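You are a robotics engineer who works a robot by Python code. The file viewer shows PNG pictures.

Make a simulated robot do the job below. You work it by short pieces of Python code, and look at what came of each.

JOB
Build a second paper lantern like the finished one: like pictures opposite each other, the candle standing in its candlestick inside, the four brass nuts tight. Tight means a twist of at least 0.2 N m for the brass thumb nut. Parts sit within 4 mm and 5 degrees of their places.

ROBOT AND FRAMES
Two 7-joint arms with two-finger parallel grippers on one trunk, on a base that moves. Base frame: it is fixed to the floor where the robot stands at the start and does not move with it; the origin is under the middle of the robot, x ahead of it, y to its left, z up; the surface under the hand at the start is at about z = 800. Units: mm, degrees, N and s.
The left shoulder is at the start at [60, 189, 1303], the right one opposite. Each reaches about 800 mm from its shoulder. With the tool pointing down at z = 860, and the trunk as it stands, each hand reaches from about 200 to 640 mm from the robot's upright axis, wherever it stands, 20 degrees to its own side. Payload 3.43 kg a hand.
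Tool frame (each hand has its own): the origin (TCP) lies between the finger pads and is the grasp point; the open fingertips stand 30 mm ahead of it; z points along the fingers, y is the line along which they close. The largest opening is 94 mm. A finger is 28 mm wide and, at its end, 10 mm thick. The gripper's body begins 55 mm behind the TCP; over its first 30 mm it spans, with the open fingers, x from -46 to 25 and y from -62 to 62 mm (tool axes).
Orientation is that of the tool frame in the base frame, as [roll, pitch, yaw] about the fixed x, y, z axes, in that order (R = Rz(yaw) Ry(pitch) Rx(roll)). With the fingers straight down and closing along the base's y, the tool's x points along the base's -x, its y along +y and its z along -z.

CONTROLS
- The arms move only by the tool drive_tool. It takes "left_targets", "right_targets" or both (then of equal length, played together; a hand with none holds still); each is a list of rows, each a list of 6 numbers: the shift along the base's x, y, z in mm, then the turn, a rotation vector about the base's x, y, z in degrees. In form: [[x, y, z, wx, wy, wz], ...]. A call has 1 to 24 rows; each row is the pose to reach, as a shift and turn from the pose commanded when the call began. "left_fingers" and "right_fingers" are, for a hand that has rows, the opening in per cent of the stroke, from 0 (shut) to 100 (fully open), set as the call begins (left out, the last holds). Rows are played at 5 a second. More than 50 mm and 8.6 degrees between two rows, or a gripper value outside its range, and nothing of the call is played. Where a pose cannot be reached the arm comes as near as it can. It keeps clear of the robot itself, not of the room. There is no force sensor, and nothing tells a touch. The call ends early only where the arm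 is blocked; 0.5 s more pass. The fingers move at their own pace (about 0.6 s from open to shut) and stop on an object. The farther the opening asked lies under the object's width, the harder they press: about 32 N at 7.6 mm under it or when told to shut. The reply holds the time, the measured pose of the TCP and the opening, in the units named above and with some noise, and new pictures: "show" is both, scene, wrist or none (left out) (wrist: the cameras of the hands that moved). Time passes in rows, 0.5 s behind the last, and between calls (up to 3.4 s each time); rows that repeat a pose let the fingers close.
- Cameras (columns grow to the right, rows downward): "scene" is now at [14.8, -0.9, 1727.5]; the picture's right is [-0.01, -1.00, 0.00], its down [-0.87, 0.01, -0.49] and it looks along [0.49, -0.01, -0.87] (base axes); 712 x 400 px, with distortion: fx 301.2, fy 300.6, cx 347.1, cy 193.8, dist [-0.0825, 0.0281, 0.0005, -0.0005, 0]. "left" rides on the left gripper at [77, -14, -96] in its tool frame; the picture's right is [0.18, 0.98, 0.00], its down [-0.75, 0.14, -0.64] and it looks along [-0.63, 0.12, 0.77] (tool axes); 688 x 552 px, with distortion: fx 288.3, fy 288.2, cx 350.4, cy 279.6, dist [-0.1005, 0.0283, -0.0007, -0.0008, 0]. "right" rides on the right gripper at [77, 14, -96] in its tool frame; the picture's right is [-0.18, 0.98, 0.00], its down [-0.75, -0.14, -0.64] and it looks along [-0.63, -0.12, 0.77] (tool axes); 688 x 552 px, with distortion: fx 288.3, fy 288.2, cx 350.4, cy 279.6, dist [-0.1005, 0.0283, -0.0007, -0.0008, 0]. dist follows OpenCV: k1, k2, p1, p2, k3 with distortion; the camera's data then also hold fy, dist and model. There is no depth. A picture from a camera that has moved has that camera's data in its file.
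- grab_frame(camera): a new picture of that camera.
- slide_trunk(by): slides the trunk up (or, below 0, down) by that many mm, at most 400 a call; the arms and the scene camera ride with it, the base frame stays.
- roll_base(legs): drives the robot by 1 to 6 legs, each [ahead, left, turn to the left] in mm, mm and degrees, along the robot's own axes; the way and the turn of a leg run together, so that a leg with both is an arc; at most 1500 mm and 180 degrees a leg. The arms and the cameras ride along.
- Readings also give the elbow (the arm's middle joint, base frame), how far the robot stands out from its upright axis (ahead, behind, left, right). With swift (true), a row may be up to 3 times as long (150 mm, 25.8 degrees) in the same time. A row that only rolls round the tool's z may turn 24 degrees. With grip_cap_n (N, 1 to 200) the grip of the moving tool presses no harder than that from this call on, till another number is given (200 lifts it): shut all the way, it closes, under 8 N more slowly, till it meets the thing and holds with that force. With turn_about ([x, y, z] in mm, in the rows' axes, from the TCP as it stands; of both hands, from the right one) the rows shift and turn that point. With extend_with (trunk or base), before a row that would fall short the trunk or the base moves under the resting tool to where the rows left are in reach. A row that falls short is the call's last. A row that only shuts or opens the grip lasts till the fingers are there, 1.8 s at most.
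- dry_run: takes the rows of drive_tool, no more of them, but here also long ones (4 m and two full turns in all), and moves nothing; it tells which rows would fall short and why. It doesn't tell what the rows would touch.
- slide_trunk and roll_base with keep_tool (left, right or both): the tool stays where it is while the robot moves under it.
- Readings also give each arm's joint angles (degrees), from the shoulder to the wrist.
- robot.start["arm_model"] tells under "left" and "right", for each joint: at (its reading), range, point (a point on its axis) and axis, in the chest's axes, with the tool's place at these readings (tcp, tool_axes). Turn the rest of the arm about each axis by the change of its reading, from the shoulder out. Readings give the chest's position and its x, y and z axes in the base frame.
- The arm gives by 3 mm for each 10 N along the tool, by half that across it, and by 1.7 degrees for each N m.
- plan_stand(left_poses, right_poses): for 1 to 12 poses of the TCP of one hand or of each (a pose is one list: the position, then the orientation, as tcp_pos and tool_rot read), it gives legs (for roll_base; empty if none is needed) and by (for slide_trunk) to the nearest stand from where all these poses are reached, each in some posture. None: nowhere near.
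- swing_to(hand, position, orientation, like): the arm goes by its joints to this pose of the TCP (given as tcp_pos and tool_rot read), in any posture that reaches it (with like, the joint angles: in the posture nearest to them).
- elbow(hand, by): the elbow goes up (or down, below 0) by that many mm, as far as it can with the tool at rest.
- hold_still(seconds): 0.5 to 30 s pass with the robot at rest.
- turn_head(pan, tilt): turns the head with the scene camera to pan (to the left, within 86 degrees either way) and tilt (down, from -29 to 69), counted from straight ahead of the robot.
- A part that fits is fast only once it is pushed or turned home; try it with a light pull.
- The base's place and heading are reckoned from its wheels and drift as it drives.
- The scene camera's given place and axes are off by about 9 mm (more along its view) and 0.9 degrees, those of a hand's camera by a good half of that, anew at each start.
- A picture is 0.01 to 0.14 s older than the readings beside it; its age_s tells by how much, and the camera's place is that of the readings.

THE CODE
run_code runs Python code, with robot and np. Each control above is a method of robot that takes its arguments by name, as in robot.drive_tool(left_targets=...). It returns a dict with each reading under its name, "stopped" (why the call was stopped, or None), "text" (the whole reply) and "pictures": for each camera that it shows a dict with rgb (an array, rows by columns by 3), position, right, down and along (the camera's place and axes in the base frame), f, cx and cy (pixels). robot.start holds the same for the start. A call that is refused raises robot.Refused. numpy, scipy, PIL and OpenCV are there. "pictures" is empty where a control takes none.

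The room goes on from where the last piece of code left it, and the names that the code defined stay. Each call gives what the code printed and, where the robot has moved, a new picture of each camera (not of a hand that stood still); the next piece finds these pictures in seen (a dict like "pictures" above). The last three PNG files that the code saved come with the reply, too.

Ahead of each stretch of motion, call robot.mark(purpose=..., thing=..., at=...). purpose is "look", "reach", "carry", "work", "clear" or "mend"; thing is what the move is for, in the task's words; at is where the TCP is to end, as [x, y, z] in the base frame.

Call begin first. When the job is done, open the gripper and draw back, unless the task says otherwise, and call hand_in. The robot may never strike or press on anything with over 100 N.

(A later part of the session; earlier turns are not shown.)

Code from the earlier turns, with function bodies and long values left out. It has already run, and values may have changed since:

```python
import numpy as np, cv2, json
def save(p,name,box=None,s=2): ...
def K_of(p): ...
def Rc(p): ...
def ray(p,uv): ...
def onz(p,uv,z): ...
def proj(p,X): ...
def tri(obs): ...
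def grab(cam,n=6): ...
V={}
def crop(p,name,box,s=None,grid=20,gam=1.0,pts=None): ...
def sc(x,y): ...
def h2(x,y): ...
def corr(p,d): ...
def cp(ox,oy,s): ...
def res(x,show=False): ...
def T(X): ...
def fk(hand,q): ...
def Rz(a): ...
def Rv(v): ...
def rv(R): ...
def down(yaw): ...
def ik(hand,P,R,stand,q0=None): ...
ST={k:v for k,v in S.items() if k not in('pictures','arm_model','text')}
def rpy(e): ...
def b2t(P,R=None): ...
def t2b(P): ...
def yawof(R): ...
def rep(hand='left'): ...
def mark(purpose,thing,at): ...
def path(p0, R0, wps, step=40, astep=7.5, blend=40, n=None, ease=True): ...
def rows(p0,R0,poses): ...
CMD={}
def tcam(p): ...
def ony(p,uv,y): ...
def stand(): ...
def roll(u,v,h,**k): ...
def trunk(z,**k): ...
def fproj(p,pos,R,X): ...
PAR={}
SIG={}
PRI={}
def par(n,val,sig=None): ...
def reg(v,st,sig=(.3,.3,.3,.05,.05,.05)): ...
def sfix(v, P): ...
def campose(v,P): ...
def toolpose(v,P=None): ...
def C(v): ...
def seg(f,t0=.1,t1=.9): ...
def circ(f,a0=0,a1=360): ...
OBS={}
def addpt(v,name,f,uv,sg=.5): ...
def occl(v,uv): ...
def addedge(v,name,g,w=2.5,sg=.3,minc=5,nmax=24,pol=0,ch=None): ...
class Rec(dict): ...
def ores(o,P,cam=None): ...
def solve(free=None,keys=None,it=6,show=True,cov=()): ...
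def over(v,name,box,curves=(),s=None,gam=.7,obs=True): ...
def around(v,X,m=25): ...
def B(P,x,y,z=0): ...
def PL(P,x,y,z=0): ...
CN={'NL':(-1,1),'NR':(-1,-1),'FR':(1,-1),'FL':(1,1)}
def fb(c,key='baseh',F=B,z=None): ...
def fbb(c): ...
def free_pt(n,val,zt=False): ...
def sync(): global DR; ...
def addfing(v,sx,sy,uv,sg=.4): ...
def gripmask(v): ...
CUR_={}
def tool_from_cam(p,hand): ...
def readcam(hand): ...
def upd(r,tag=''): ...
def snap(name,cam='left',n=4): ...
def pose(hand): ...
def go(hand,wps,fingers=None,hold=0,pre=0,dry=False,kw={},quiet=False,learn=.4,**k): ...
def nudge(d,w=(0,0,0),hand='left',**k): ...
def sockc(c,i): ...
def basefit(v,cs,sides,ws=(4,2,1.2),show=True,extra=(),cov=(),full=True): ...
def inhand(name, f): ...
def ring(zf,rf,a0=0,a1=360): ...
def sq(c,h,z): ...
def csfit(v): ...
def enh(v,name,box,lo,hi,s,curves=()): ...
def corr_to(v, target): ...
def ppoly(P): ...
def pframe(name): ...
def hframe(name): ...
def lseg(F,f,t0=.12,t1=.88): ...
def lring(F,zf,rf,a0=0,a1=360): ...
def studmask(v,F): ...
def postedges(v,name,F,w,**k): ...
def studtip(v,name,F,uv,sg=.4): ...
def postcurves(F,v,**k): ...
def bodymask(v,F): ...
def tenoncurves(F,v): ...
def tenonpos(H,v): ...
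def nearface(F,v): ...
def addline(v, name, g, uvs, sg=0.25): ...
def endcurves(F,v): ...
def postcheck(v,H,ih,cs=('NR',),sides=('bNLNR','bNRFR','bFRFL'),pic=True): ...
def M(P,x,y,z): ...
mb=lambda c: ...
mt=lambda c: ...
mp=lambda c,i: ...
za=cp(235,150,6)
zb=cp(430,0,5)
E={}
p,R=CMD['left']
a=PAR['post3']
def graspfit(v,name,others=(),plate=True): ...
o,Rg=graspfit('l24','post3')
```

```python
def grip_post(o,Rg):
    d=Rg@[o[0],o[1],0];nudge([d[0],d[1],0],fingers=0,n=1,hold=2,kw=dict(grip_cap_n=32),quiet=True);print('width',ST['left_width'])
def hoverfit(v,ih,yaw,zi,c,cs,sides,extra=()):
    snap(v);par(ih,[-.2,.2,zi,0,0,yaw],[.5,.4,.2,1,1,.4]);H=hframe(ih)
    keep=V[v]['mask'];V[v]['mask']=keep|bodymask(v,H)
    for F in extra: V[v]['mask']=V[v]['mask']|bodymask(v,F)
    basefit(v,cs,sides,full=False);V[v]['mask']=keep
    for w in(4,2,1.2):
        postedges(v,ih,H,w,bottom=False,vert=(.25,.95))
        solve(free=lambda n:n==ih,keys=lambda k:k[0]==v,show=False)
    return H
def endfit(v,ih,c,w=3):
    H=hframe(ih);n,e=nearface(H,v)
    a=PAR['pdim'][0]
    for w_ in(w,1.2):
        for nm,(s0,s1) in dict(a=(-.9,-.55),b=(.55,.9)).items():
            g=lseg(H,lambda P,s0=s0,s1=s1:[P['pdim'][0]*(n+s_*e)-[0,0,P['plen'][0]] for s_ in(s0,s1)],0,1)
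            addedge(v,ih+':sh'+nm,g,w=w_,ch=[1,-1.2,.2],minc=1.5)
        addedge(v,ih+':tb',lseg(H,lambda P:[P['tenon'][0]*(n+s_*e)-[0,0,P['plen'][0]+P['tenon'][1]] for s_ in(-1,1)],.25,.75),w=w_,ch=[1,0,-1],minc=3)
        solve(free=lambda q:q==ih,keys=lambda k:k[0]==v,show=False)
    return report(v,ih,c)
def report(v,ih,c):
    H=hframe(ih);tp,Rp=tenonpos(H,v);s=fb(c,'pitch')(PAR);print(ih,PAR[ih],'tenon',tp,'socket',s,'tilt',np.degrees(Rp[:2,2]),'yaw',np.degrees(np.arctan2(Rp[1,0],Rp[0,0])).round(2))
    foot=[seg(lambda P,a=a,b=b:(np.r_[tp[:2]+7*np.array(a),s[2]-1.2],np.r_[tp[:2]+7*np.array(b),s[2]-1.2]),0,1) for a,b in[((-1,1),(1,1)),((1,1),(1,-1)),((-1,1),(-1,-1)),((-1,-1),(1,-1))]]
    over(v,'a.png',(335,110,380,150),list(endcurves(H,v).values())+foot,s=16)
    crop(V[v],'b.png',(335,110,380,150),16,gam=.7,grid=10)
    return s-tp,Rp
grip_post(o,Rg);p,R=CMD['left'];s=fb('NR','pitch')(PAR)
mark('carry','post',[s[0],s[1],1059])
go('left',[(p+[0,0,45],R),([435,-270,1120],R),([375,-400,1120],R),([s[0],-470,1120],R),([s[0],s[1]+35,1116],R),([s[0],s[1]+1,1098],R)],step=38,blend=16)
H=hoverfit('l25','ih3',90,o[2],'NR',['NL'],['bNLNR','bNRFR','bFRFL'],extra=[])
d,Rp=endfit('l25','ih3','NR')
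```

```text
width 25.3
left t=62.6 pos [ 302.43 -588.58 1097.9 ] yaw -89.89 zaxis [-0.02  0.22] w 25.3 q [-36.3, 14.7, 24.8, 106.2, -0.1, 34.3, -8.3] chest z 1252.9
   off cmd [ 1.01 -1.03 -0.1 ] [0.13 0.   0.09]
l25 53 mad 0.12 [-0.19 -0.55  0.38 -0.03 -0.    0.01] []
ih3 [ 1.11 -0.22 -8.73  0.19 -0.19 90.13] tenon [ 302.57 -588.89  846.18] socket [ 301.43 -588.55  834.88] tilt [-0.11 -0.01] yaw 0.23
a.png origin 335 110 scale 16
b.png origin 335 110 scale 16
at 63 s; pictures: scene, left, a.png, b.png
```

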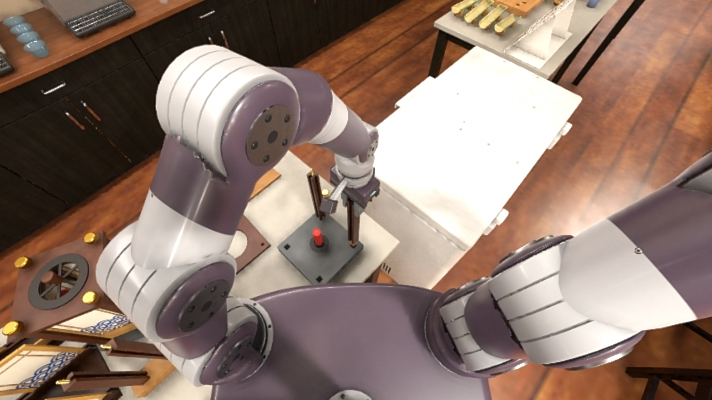

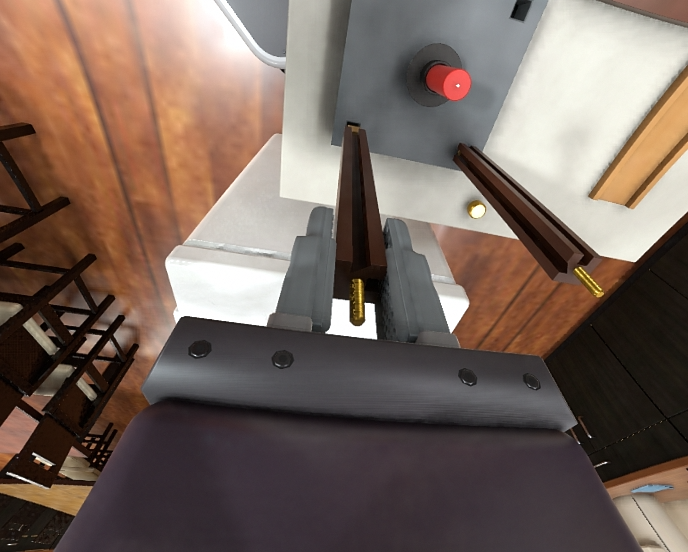

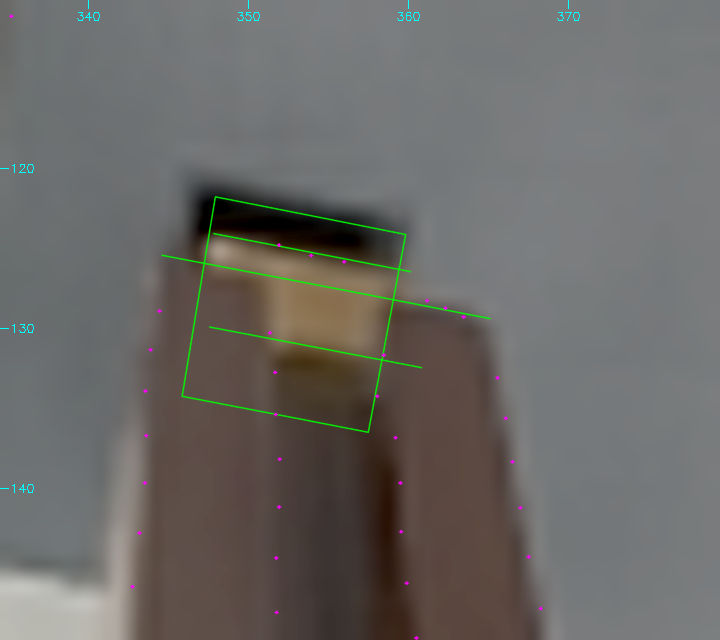

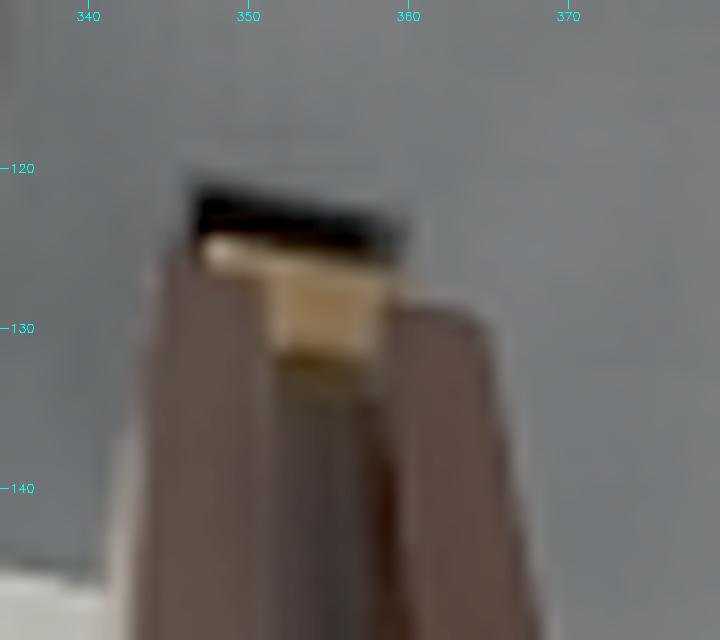

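```python
def insert_post(d,H,ih,v,cs,sides):
    p,R=CMD['left'];h=-d[2];dd=np.r_[d[:2],0];z0=pose('left')[0][2]-p[2]
    go('left',[(p+dd+[0,0,-(h-5)],R),(p+dd+[0,0,-(h+8)],R)],step=6,blend=2,learn=0,quiet=True)
    short=pose('left')[0][2]-CMD['left'][0][2]-z0;print('short',round(short,1))
    if short<3:
        mark('work','post',CMD['left'][0]+[0,0,-20]);nudge([0,0,-23.5],step=7)
    postcheck(v,H,ih,cs,sides)
insert_post(np.array([-0.9,0.4,d[2]]),H,'ih3','l26',[],['bNLNR','bNRFR','bFRFL'])
```

```text
short -0.4
left t=65.2 pos [ 299.83 -588.05 1058.  ] yaw -89.90 zaxis [0.1  0.07] w 25.3 q [-36.6, 18.8, 28.1, 105.4, -0.3, 27.6, -7.9] chest z 1253.1
   off cmd [-1.1  -0.49  2.84] [-0.07 -0.11  0.04]
tool [ 300.2  -588.61 1058.54] cmd [ 300.93 -587.56 1055.16] top [ 299.96 -587.51 1067.27] shoulder above base -0.21 tilt [-0.29  0.12]
a.png origin 335 110 scale 12
b.png origin 310 230 scale 5
at 65 s; pictures: scene, left, a.png, b.png
```

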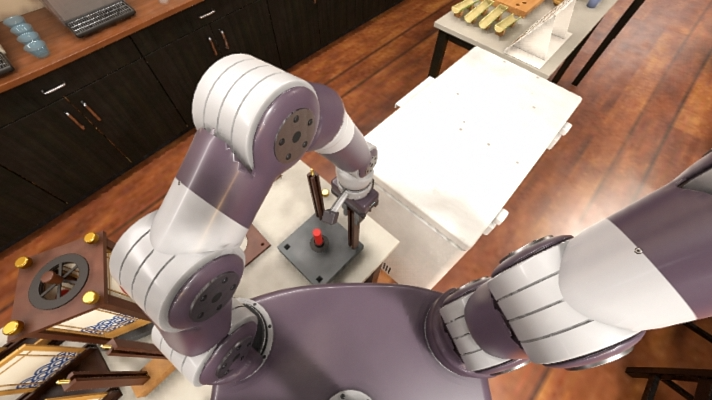

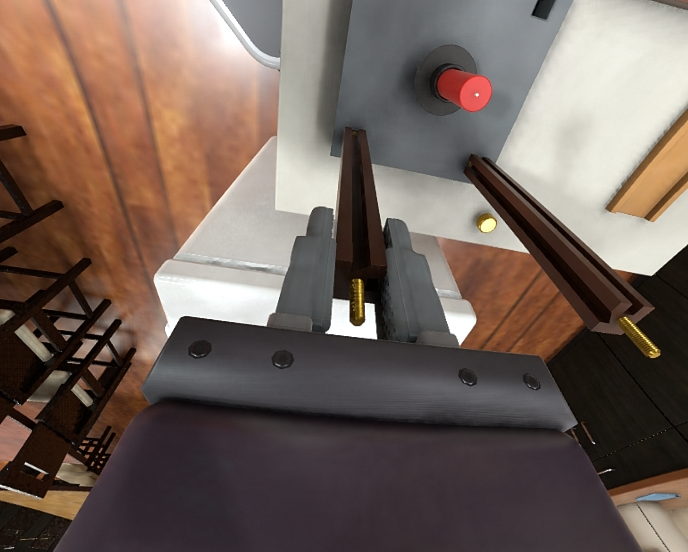

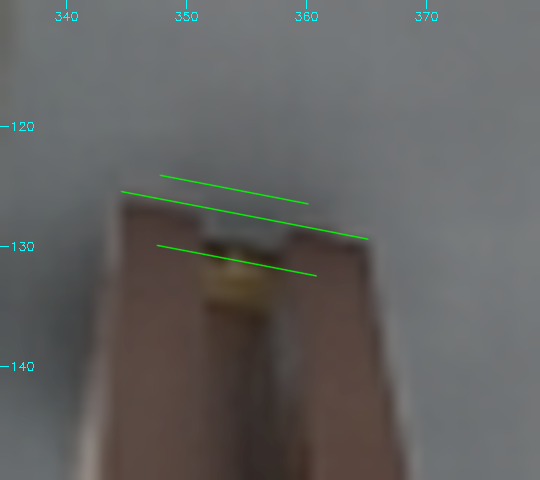

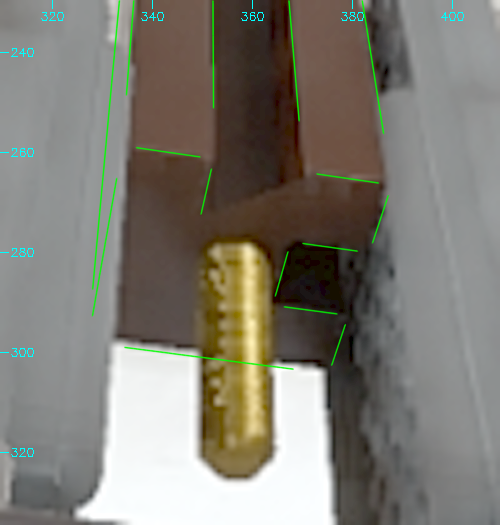

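```python
def release(thing,up=2.5,f=55,rise=75):
    p,R=CMD['left'];mark('clear',thing,p+[0,0,rise])
    go('left',[(p+[0,0,up],R)],fingers=f,n=1,hold=1,learn=0,quiet=True);return p,R
p,R=release('post');a=PAR['post2'];mark('reach','post',[a[0],a[1],1059])
go('left',[([p[0],p[1],1138],R),([440,-340,1138],R),([a[0],a[1],1138],down(-90)),([a[0]-.5,a[1]+.5,1060],down(-90))],step=42,blend=22)
o,Rg=graspfit('l27','post2',plate=False)
```

```text
left t=70.6 pos [ 435.    -49.66 1060.41] yaw -89.85 zaxis [0.11 0.03] w 51.5 q [91.6, 6.0, 34.1, 120.7, 0.5, 19.1, -136.7] chest z 1252.8
   off cmd [ 0.69 -0.95  0.41] [ 0.03 -0.11  0.15]
l27 158 mad 0.25 [-0.   -1.28  1.1  -0.03 -0.1  -0.01] [('post2:t2', 0.7), ('post2:t5', 0.9)]
[ 434.71  -51.07 1061.95] post in tool [ 1.86  0.12 -5.76] yaw -89.87362898572212
a.png origin 290 110 scale 4
at 71 s; pictures: scene, left, a.png
```

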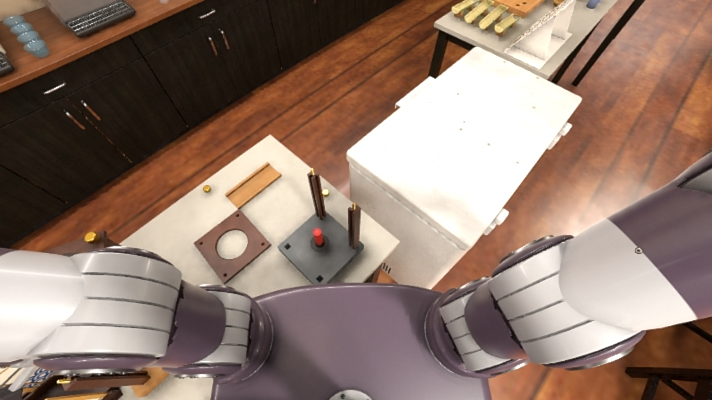

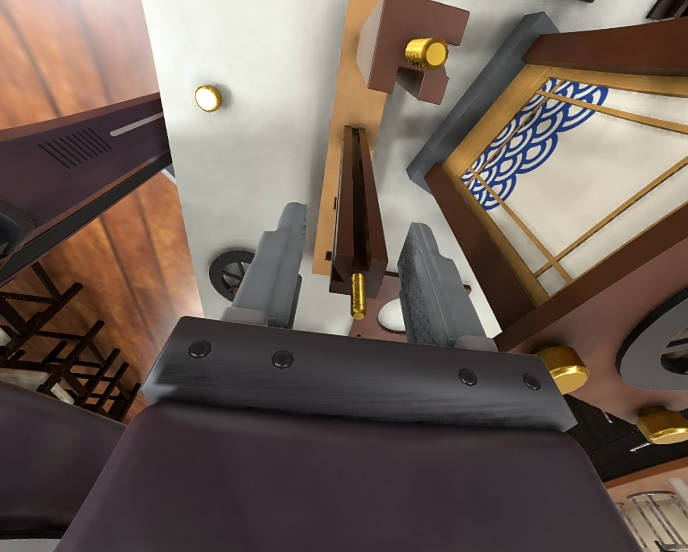

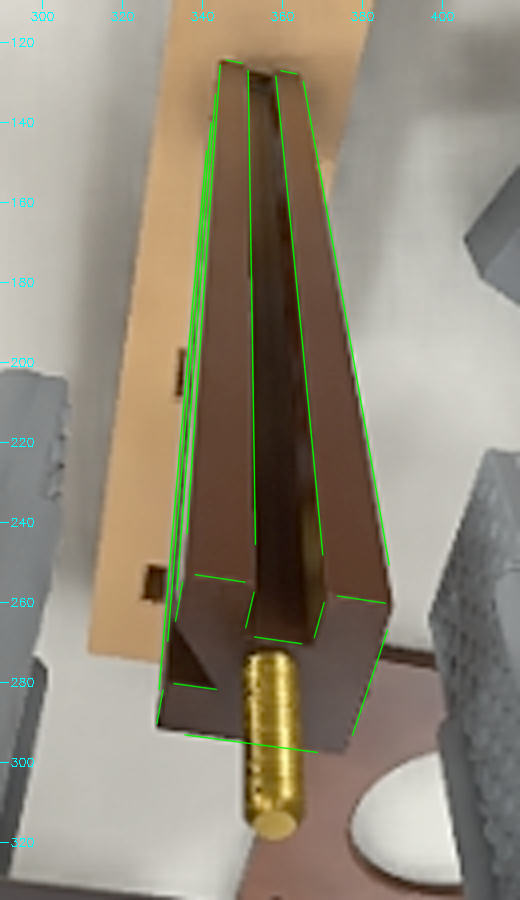

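```python
def grip_post(o,Rg):
    d=Rg@[o[0],o[1],o[2]+8.7]
    if np.linalg.norm(d)>.8: nudge(d,n=1,quiet=True)
    go('left',[],fingers=0,hold=1,kw=dict(grip_cap_n=32),quiet=True,learn=0);print('width',ST['left_width'])
grip_post(o,Rg);p,R=CMD['left'];s=fb('FL','pitch')(PAR)
mark('carry','post',[s[0],s[1],1059])
wp=[(p+[0,0,48],R),([445,-270,1118],down(-80)),([s[0],s[1]+25,1116],down(-6)),([s[0],s[1],1098],down(0))]
go('left',wp,step=38,blend=16,dry=True)
go('left',wp,step=38,blend=16)
snap('l28')
```

```text
width 25.4
every row is in reach 20
left t=77.2 pos [ 443.29 -447.44 1098.92] yaw -0.29 zaxis [ 0.32 -0.11] w 25.4 q [-1.8, 3.7, 29.4, 120.2, -0.4, 26.4, 47.0] chest z 1256.7
   off cmd [1.41 0.81 0.92] [-0.11 -0.32 -0.29]
at 77 s; pictures: scene, left
```

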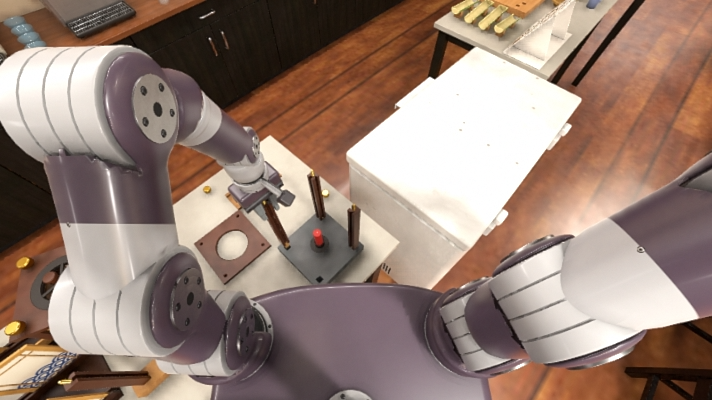

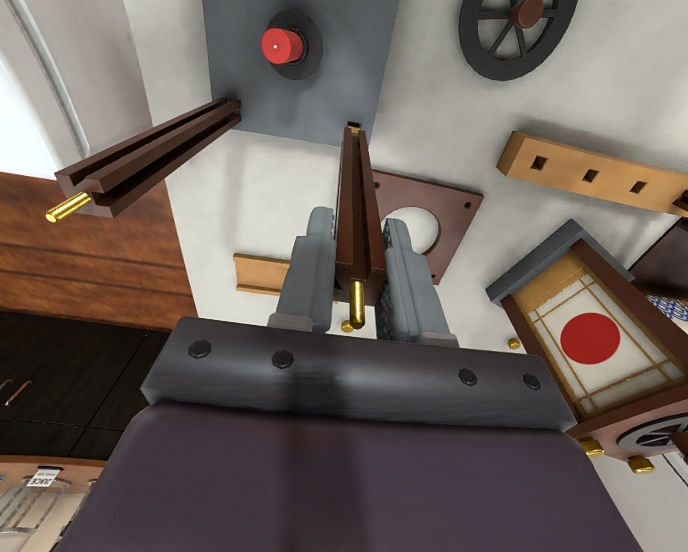

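```python
PY={'NR':0,'FR':90,'FL':180,'NL':-90}
for c in CN:
    s=fb(c,'pitch')(PAR);par('P'+c,[s[0],s[1],1067.4,0,0,PY[c]],[3,3,.5,.7,.7,1.5])
print('nutD',onz(C('l28'),(514,343),810))
H=hoverfit('l28','ih2',180,-8.7,'FL',[],['bNRFR','bFRFL','bFLNL'],extra=[pframe('PFR')])
d,Rp=endfit('l28','ih2','FL')
```

```text
nutD [819.94  -2.41 810.  ]
l28 45 mad 0.13 [-2.66 -0.4  -0.8  -0.01  0.15 -0.04] []
ih2 [ -0.39   0.19  -8.61  -0.07   0.   179.78] tenon [ 442.81 -449.15  846.02] socket [ 441.88 -448.25  834.88] tilt [-0.18  0.25] yaw 179.46
a.png origin 335 110 scale 16
b.png origin 335 110 scale 16
at 77 s; pictures: a.png, b.png
```

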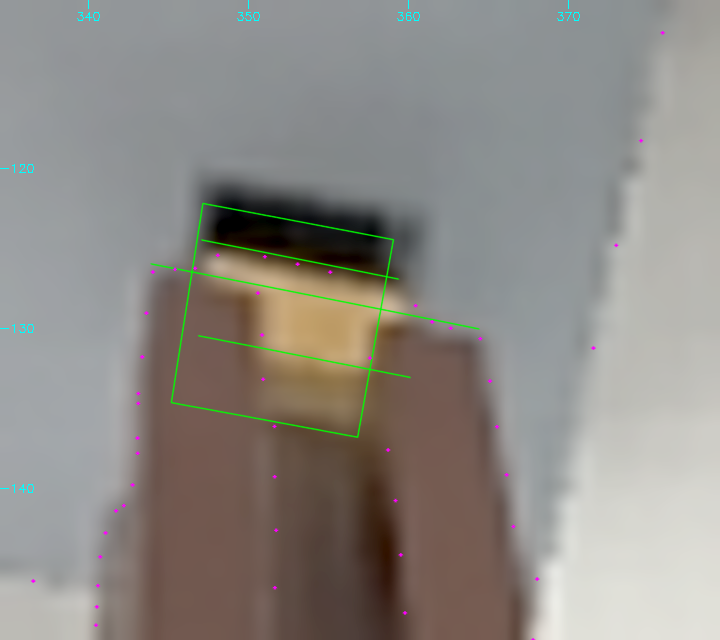

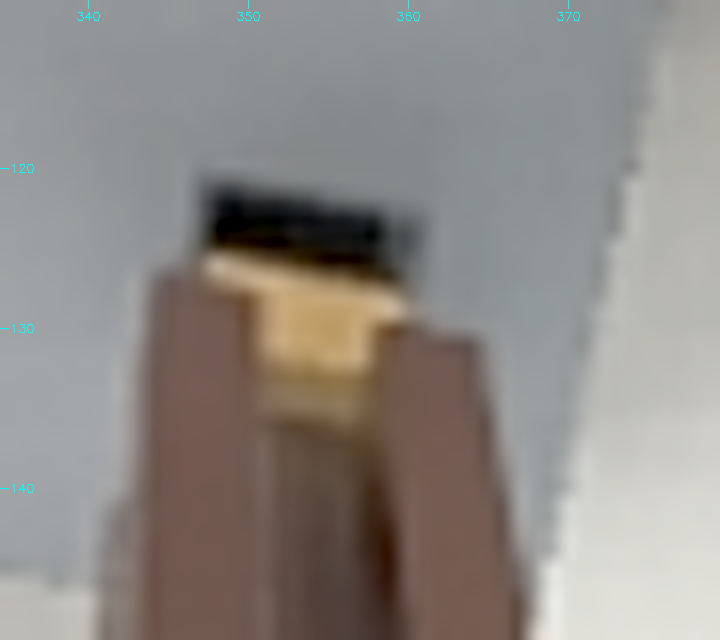

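```python
insert_post(np.array([-1.25,0.85,d[2]]),H,'ih2','l29',[],['bNRFR','bFRFL','bFLNL'])
```

```text
short -0.6
left t=79.8 pos [ 441.58 -447.82 1057.72] yaw 0.04 zaxis [ 0.4  -0.09] w 25.4 q [-1.9, 8.8, 33.7, 118.5, -0.7, 18.7, 47.8] chest z 1256.5
   off cmd [ 0.39 -0.75  1.99] [-0.05 -0.27  0.16]
tool [ 440.72 -448.19 1058.29] cmd [ 441.19 -447.08 1055.73] top [ 441.07 -447.97 1066.9 ] shoulder above base -0.58 tilt [-0.31  0.26]
a.png origin 335 110 scale 12
b.png origin 310 230 scale 5
at 80 s; pictures: scene, left, a.png, b.png
```

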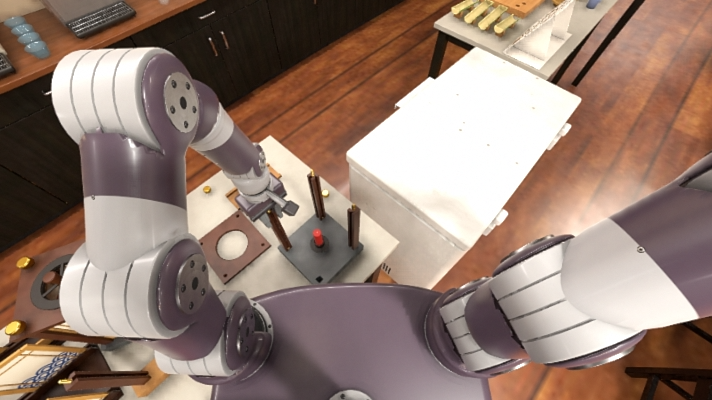

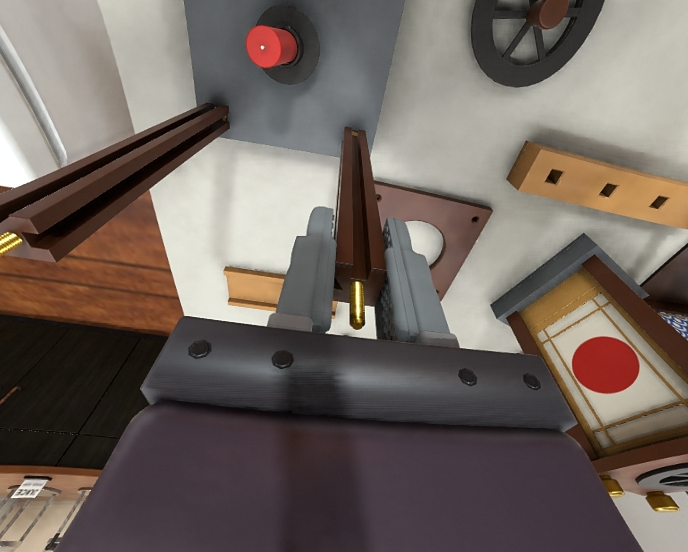

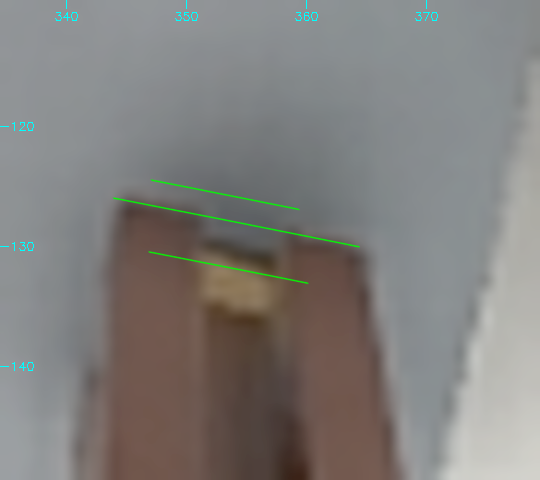

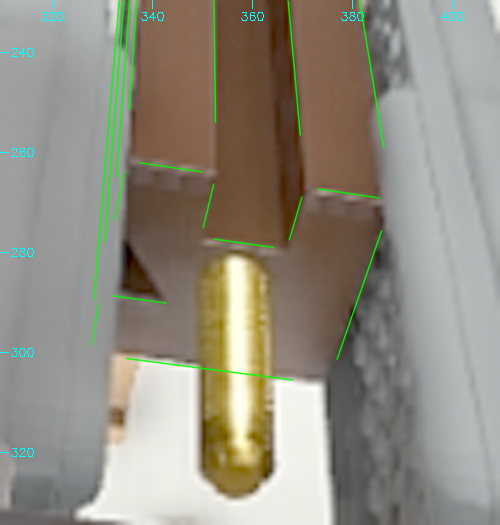

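```python
p,R=release('post');a=PAR['post1'];mark('reach','post',[a[0],a[1],1059])
go('left',[([p[0],p[1],1138],R),([445,-250,1138],down(-70)),([a[0],a[1],1138],down(-90)),([a[0]-.5,a[1]+1.5,1058.5],down(-90))],step=42,blend=22)
o,Rg=graspfit('l30','post1',plate=False)
```

```text
left t=85.6 pos [ 433.48   32.11 1058.26] yaw -90.19 zaxis [0.12 0.11] w 51.3 q [101.6, 16.4, 29.8, 108.7, 0.2, 24.9, -146.9] chest z 1257.3
   off cmd [-1.8   0.65 -0.24] [ 0.11 -0.12 -0.19]
l30 99 mad 0.13 [-0.75 -0.77 -0.19  0.1   0.03 -0.05] []
[ 432.99   30.51 1058.18] post in tool [-0.5   2.79 -7.4 ] yaw -90.27321094479754
a.png origin 290 110 scale 4
at 86 s; pictures: scene, left, a.png
```

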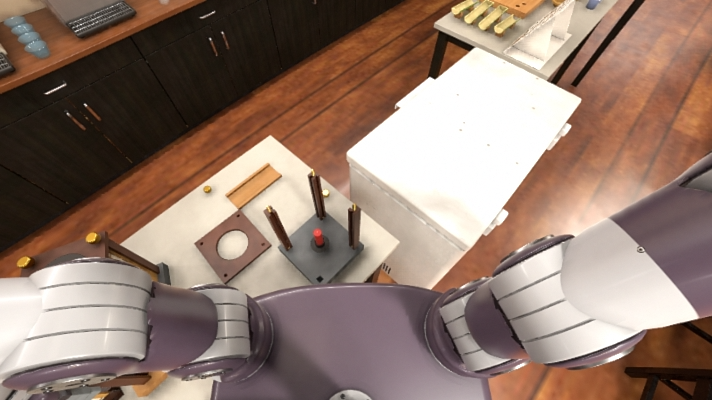

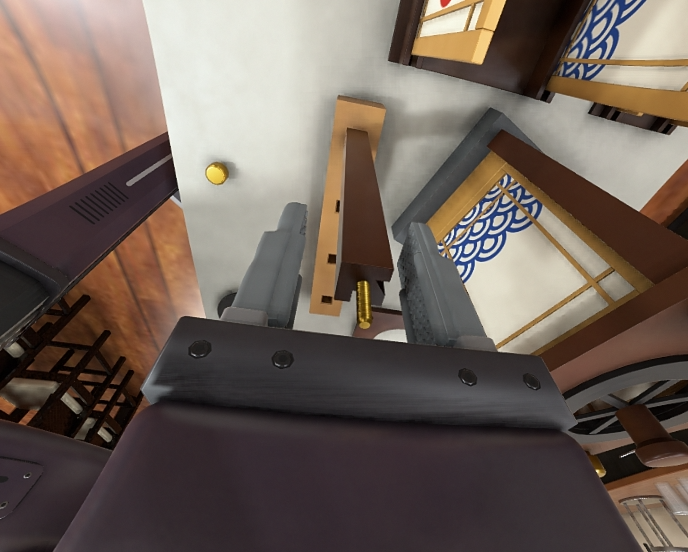

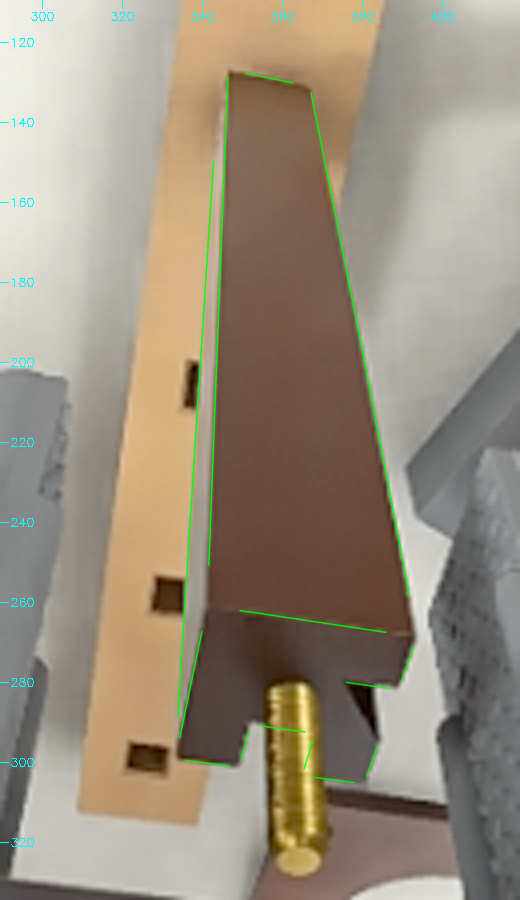

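```python
grip_post(o,Rg);p,R=CMD['left'];s=fb('NL','pitch')(PAR)
mark('carry','post',[s[0],s[1],1059])
wp=[(p+[0,0,48],R),([445,-285,1118],R),([s[0]+22,s[1]+12,1116],R),([s[0],s[1],1098],R)]
go('left',wp,step=38,blend=16,dry=True)
go('left',wp,step=38,blend=16)
H=hoverfit('l31','ih1',0,-8.7,'NL',[],['bNLNR','bNRFR','bFRFL','bFLNL'],extra=[pframe('P'+c) for c in('FR','NR','FL')])
d,Rp=endfit('l31','ih1','NL')
```

```text
width 25.4
every row is in reach 18
left t=92.1 pos [ 300.4  -448.47 1097.9 ] yaw -90.19 zaxis [ 0.14 -0.03] w 25.4 q [-31.2, -6.8, 32.4, 133.3, -0.5, 21.1, -13.4] chest z 1256.7
   off cmd [-1.1 -0.3 -0.1] [-0.08 -0.09 -0.12]
l31 53 mad 0.16 [-0.07 -3.19  0.92 -0.18 -0.02 -0.03] []
ih1 [ 0.79 -0.12 -8.56  0.4   0.16  1.31] tenon [ 302.43 -451.31  845.79] socket [ 301.5  -448.17  834.88] tilt [-0.52  0.02] yaw -88.94
a.png origin 335 110 scale 16
b.png origin 335 110 scale 16
at 92 s; pictures: scene, left, a.png, b.png
```

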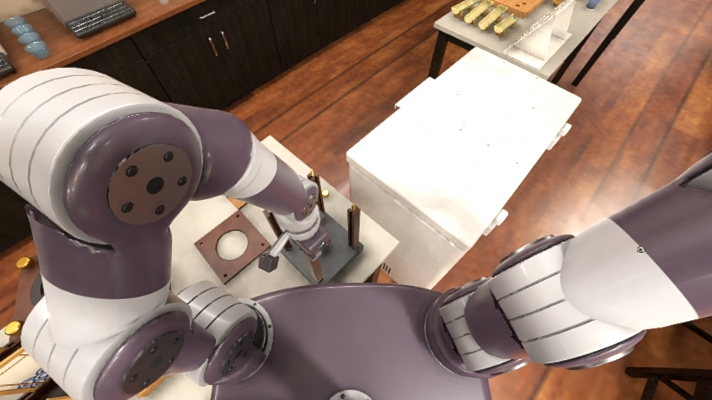

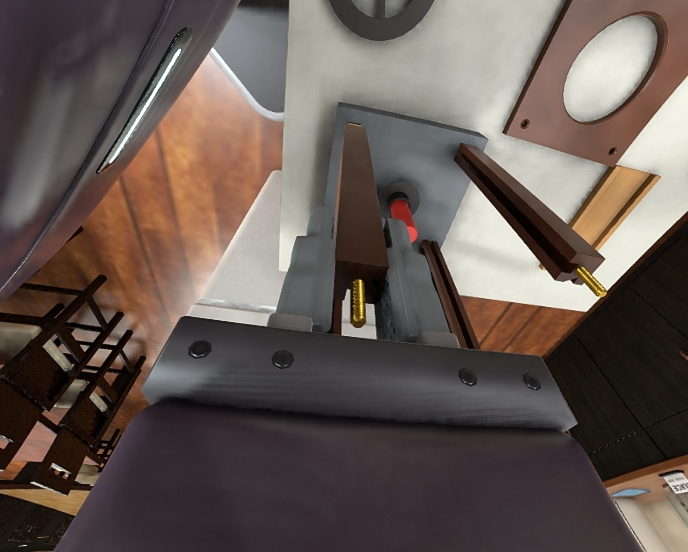

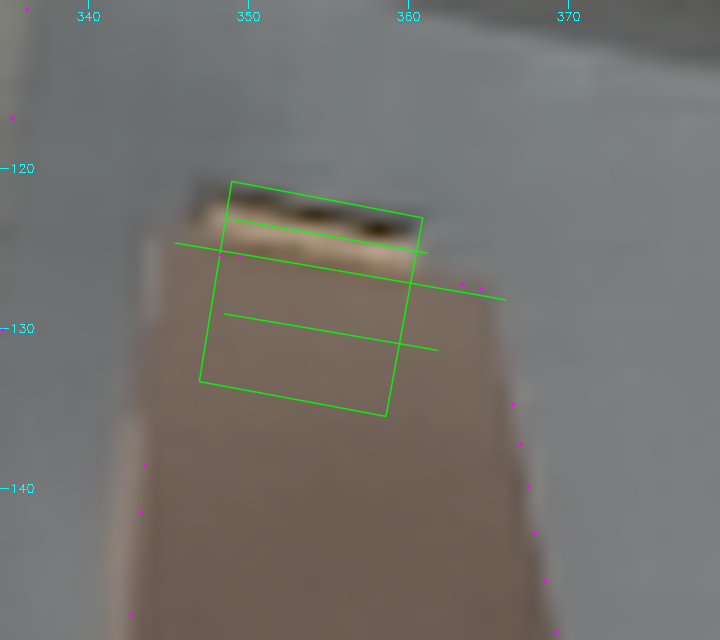

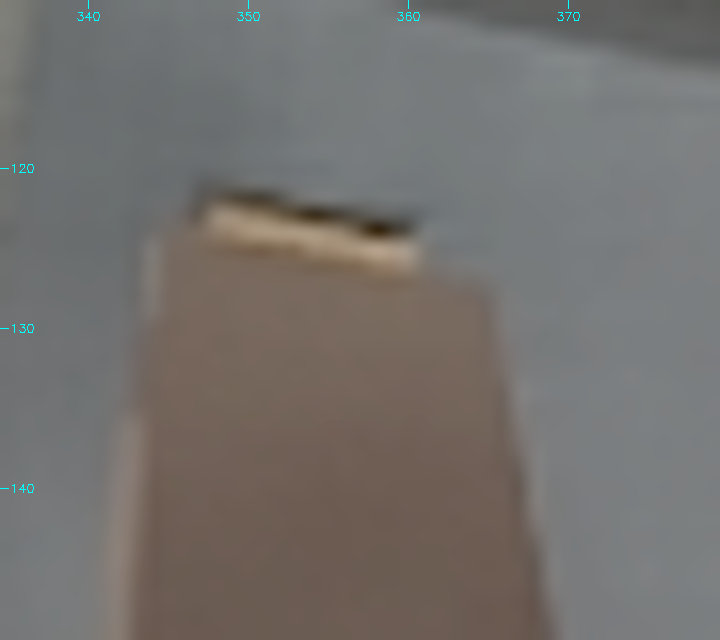

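```python
for k in[q for q in OBS if q[0]=='l31']: del OBS[k]
PAR['v_l31'][:]=0;keep=V['l31']['mask']
for F in[H]+[pframe('P'+c) for c in('FR','NR','FL')]: V['l31']['mask']=V['l31']['mask']|bodymask('l31',F)
basefit('l31',[],['bNLNR','bFRFL','bFLNL','bbFLNL','pNLNR','pNRFR'],ws=(2.5,1.5),full=False);V['l31']['mask']=keep
over('l31','c.png',(320,90,500,240),[CUR_[k] for k in['bNLNR','bFRFL','bFLNL','bbFLNL','sNL3']],s=6)
par('ih1',[0,0.1,-8.7,0,0,0],[.7,.4,.2,1,1,.3]);z=cp(335,110,16)
for w in(3,1.2):
    postedges('l31','ih1',H,w,vert=(.25,.97));OBS.pop(('l31','ih1:v11'),0)
    E=endcurves(H,'l31');addline('l31','ih1:sh',E['sh'],[z(250,245),z(400,272),z(470,282)],.12);addline('l31','ih1:tb',E['tb'],[z(260,208),z(370,232)],.2)
    solve(free=lambda q:q=='ih1',keys=lambda k:k[0]=='l31')
d,Rp=report('l31','ih1','NL')
```

```text
l31 113 mad 0.23 [ 0.07  0.48  0.07 -0.03 -0.01 -0.06] [('pNRFR', 1.3)]
c.png origin 320 90 scale 6
l31 159 mad 0.27 [ 0.07  0.48  0.07 -0.03 -0.01 -0.06] [('pNRFR', 1.3), ('ih1:v0', 1.0), ('ih1:v1', -0.9)]
l31 154 mad 0.24 [ 0.07  0.48  0.07 -0.03 -0.01 -0.06] [('pNRFR', 1.3), ('ih1:v0', 0.9)]
ih1 [ 0.87 -0.11 -8.65  0.47  0.31  0.85] tenon [ 302.85 -446.25  845.04] socket [ 301.5  -448.17  834.88] tilt [-0.58 -0.27] yaw -89.44
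a.png origin 335 110 scale 16
b.png origin 335 110 scale 16
at 92 s; pictures: c.png, a.png, b.png
```

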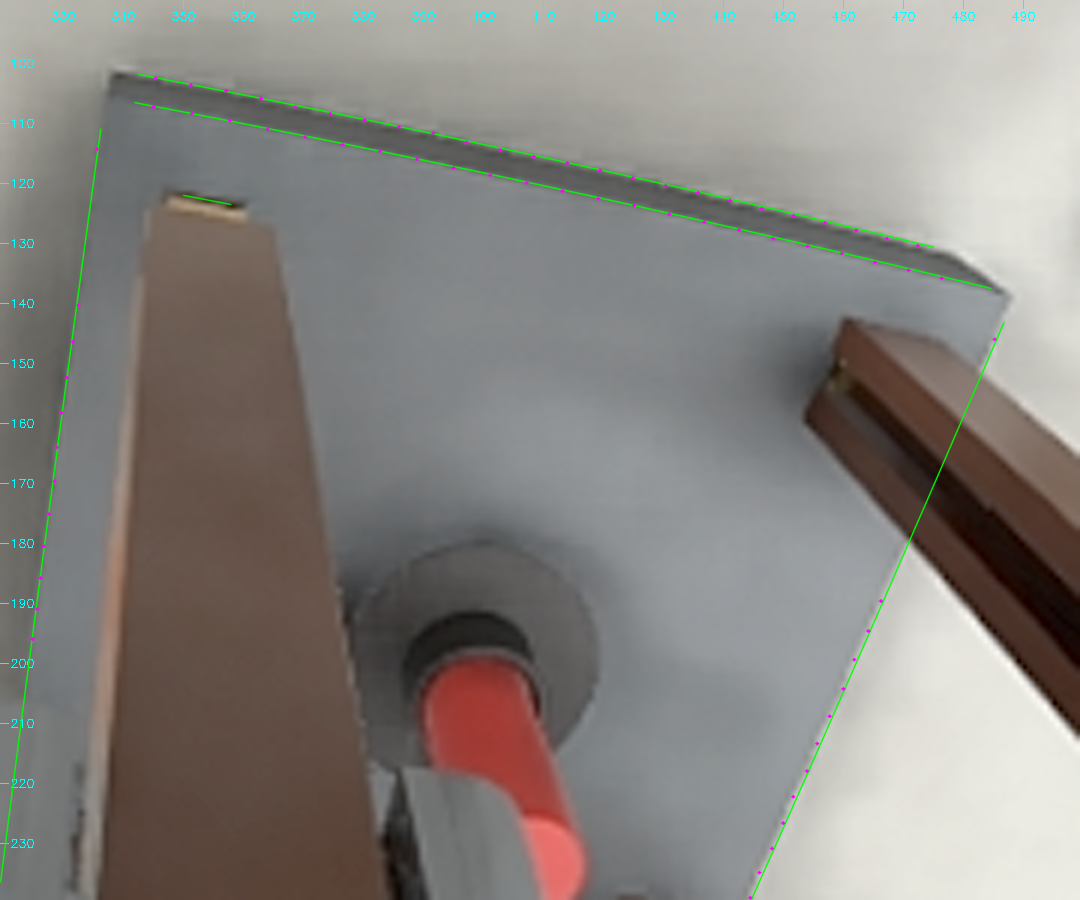

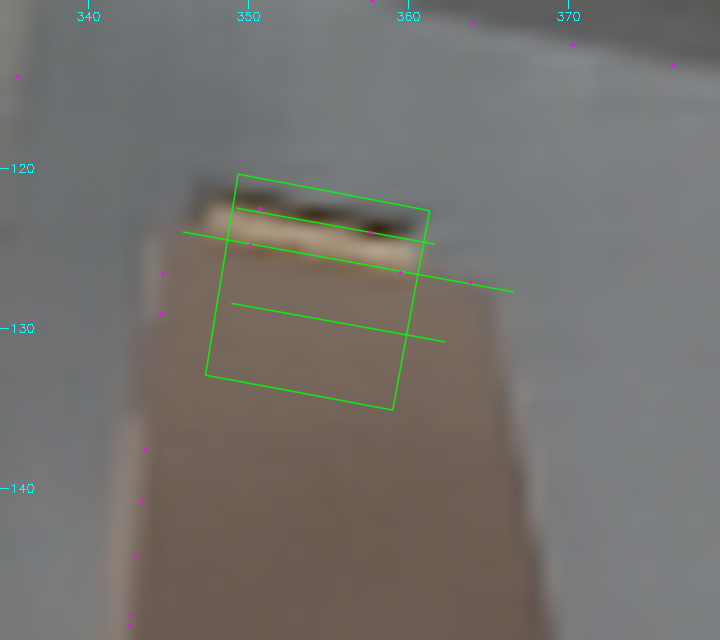

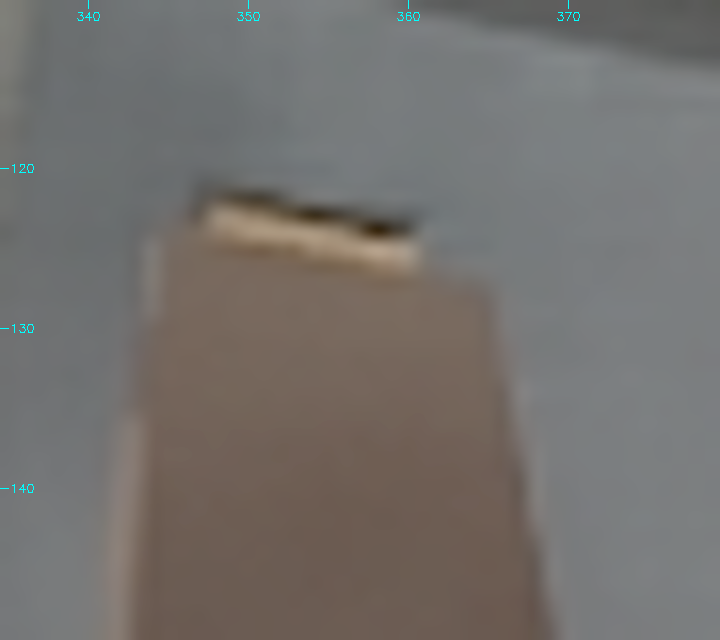

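```python
def postcheck(v,H,ih,cs=(),sides=(),pic=True):
    snap(v);keep=V[v]['mask']
    for F in[H]+[pframe('P'+c) for c in('FR','NR','FL')]: V[v]['mask']=V[v]['mask']|bodymask(v,F)
    basefit(v,list(cs),list(sides),ws=(2.5,1.5),full=False,show=False);V[v]['mask']=keep
    o,Rp=H(PAR,v);print('tool',toolpose(v)[0],'cmd',CMD['left'][0],'top',o,'shoulder above base',(o[2]-PAR['plen'][0]-PAR['basez'][0]).round(2))
    over(v,'a.png',(335,110,380,150),list(endcurves(H,v).values()),s=12,obs=False)
insert_post(np.array([-0.1,-1.85,d[2]]),H,'ih1','l32',[],['bNLNR','bFRFL','bFLNL','bbFLNL','pNLNR'])
```

```text
short 0.4
left t=95.4 pos [ 300.33 -449.91 1056.8 ] yaw -90.17 zaxis [0.22 0.04] w 25.4 q [-31.4, -0.5, 38.4, 130.3, -1.2, 11.8, -12.5] chest z 1256.7
   off cmd [-0.64  0.24  0.5 ] [ 0.03 -0.13 -0.05]
tool [ 300.33 -451.03 1057.23] cmd [ 300.96 -450.14 1056.29] top [ 300.19 -450.17 1065.88] shoulder above base -1.6
a.png origin 335 110 scale 12
at 95 s; pictures: scene, left, a.png
```

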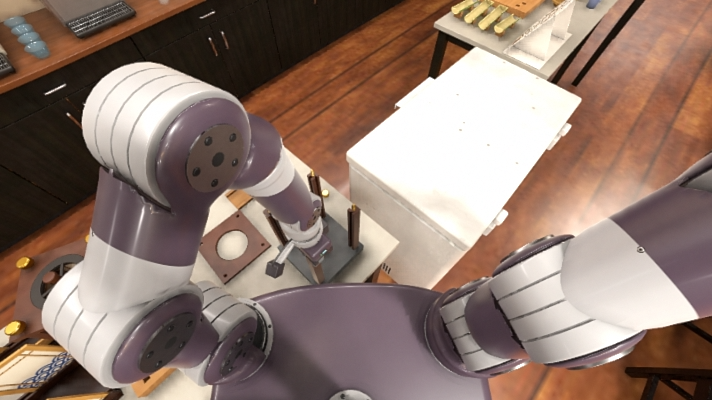

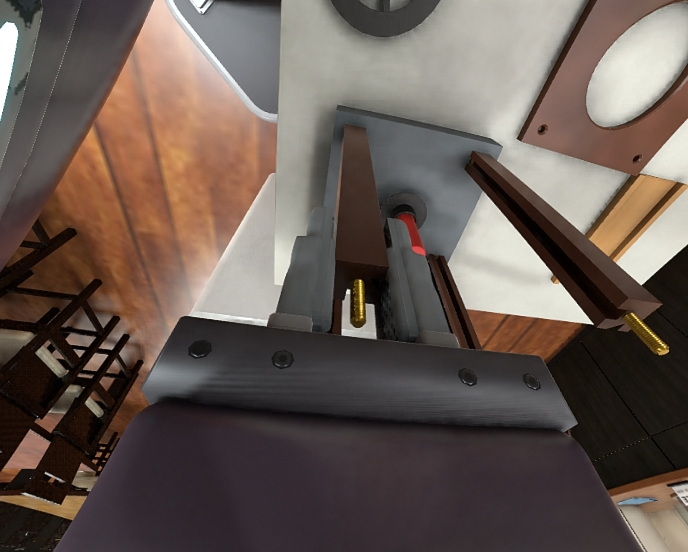

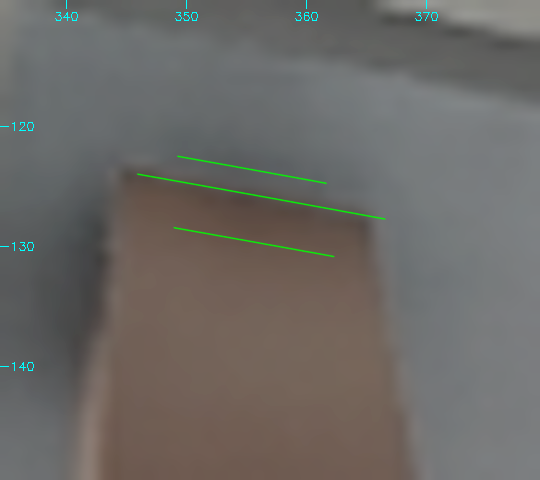

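```python
p,R=CMD['left'];mark('clear','post',[470,-400,1180])
go('left',[(p+[1.0,1.8,-1],R)],n=1,learn=0,quiet=True)
go('left',[],fingers=45,hold=1,learn=0,quiet=True);p,R=CMD['left']
go('left',[([p[0],p[1],1145],R),([470,-420,1185],down(-70))],step=36,blend=22)
snap('l33',n=6);snap('s33','scene');
```

```text
left t=98.7 pos [ 469.54 -420.7  1185.14] yaw -70.13 zaxis [-0.34 -0.12] w 42.6 q [6.4, -3.6, 19.3, 119.5, 0.4, 44.9, -31.7] chest z 1256.4
   off cmd [-0.46 -0.7   0.14] [-0.13  0.34 -0.13]
at 99 s; pictures: scene, left
```

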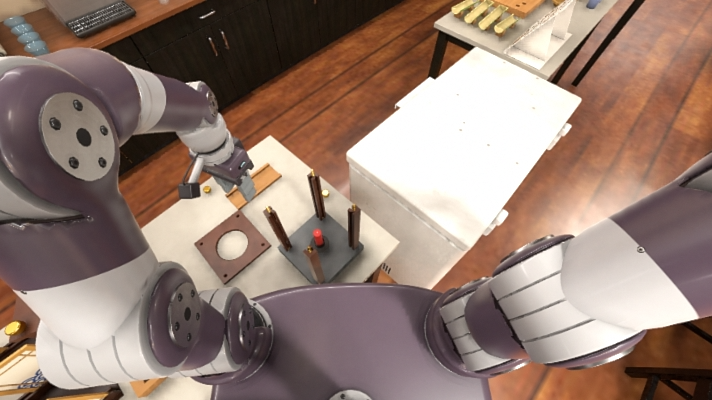

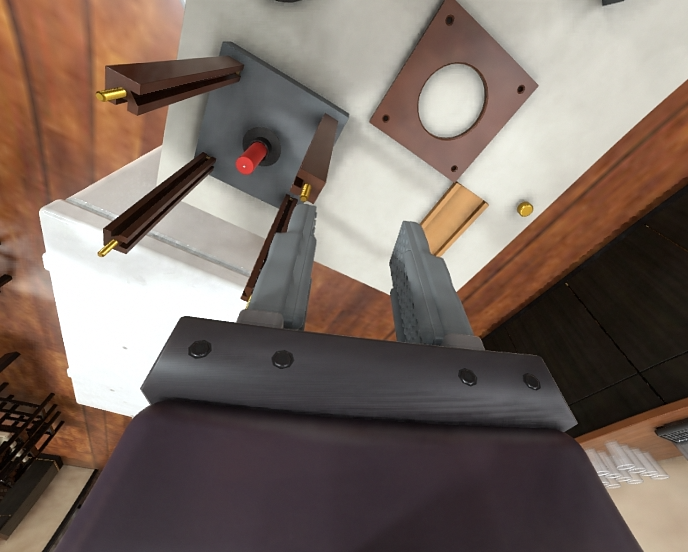

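```python
def qframe(c,name=None):
    name=name or 'Q'+c
    def F(P,v=None):
        a=P[name];s=fb(c,'pitch')(P);L=P['plen'][0];t=np.degrees((a[:2]-a[3:5])/L)
        return s+[a[0],a[1],L+a[2]],Rv([-t[1],t[0],0])@Rz(PY[c]+P['base'][2]+a[5])
    return F
for c in CN: par('Q'+c,np.zeros(6),[3,3,.15,.2,.2,1.])
def qedges(v,cs,w,held=None,**k):
    keep=V[v]['mask'];out=[];cam=campose(v,PAR)[0]
    dist={c:np.linalg.norm(qframe(c)(PAR)[0][:2]-cam[:2]) for c in CN}
    for c in cs:
        m=keep.copy()
        if held is not None: m|=held
        for c2 in PRESENT:
            if c2!=c and dist[c2]<dist[c]: m|=bodymask(v,qframe(c2))|studmask(v,qframe(c2))
        V[v]['mask']=m;out+=postedges(v,'Q'+c,qframe(c),w,**k)
    V[v]['mask']=keep;return out
def safe_body(v,F):
    o,R=F(PAR,v);X=np.array([o+R@[x,y,z] for x in(-12,12) for y in(-12,12) for z in np.linspace(0,-PAR['plen'][0],8)])
    q=C(v);c=(X-q['position'])@Rc(q);X=X[c[:,2]>.45*np.linalg.norm(c,axis=1)];m=np.zeros(V[v]['rgb'].shape[:2],np.uint8)
    if len(X)>2: cv2.fillConvexPoly(m,cv2.convexHull(proj(q,X).round().astype(np.int32)),1)
    return cv2.dilate(m,np.ones((3,3),np.uint8))
bodymask=safe_body
def studmask(v,F):
    o,R=F(PAR,v);X=np.vstack([o+ring(lambda P:z,lambda P:3.6)(PAR,np.linspace(0,1,12))@R.T for z in(0,PAR['studl'][0]+1)])
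    q=C(v);c=(X-q['position'])@Rc(q);X=X[c[:,2]>.45*np.linalg.norm(c,axis=1)];m=np.zeros(V[v]['rgb'].shape[:2],np.uint8)
    if len(X)>2: cv2.fillConvexPoly(m,cv2.convexHull(proj(q,X).round().astype(np.int32)),1)
    return m
for k in[q for q in OBS if q[1][:2]=='ih']: del OBS[k]
def basemasked(v,sides,ws=(2.5,1.5),held=None):
    keep=V[v]['mask'];m=keep.copy()
    for c in PRESENT: m|=bodymask(v,qframe(c))|studmask(v,qframe(c))
    if held is not None: m|=held
    V[v]['mask']=m
    for w in ws:
        for k in sides: addedge(v,k,CUR_[k],w=w,minc=4)
        solve(free=lambda q:q=='v_'+v,keys=lambda k:k[0]==v,show=False)
    V[v]['mask']=keep
PRESENT=list(CN)
basemasked('l33',['bNLNR','bNRFR','bFRFL','bFLNL','bbFLNL','pNLNR','pNRFR','pFRFL','pFLNL'])
views={'l25':['FR'],'l26':['FR'],'l28':['FR'],'l29':['FR'],'l31':['FL'],'l32':['FL'],'l33':['NL','NR','FL','FR']}
for w in(3,1.8,1.2):
    for v,cs in views.items():
        PRESENT=cs if v!='l33' else list(CN);cur=qedges(v,cs,w,bottom=False)
    solve(show=list(views) if w<1.5 else False,it=2,cov=['cal_left','base','basez','pitch','plen','pdim']+['Q'+c for c in CN] if w<1.5 else [])
PRESENT=list(CN)
over('l33','a.png',(85,30,360,310),cur,s=4,obs=False)
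```

```text
l25 198 mad 0.10 [-0.39 -0.65  0.26 -0.03  0.02  0.02] []
l26 207 mad 0.12 [ 0.88 -0.1   0.91  0.03  0.05  0.05] []
l28 210 mad 0.15 [-2.77  0.08 -0.86  0.01  0.03 -0.09] []
l29 190 mad 0.13 [-1.15  0.56  1.23 -0.05  0.05  0.02] []
l31 230 mad 0.24 [-0.18  0.43  0.32 -0.   -0.03 -0.15] [('pNRFR', 0.7)]
l32 214 mad 0.12 [-0.19 -0.78  0.81 -0.08  0.03  0.03] []
l33 515 mad 0.15 [-0.49  0.8   0.63 -0.11  0.07 -0.16] [('pNRFR', 0.7), ('QFL:t1', -0.7)]
cal_left [-2.09  0.22 -4.82 -0.63 -0.33  0.25] +- [0.12 0.29 0.52 0.02 0.03 0.03]
base [ 370.34 -519.1    -0.1 ] +- [0.6  0.45 0.07]
basez [835.27] +- [0.56]
pitch [70.21] +- [0.04]
plen [231.72] +- [0.18]
pdim [10.84  3.66  4.11] +- [0.01 0.01 0.06]
QNL [ 0.39  0.71 -0.02  0.2  -0.23  0.13] +- [0.2  0.21 0.15 0.17 0.15 0.24]
QNR [-0.07  1.67 -0.02 -0.31  0.17  0.11] +- [0.23 0.33 0.15 0.15 0.19 0.36]
QFR [ 0.17 -0.18 -0.23 -0.14  0.11 -0.5 ] +- [0.2  0.18 0.13 0.13 0.12 0.11]
QFL [-0.74  0.3  -0.01 -0.39 -0.04 -1.  ] +- [0.19 0.17 0.13 0.12 0.1  0.15]
a.png origin 85 30 scale 4
at 99 s; pictures: a.png
```

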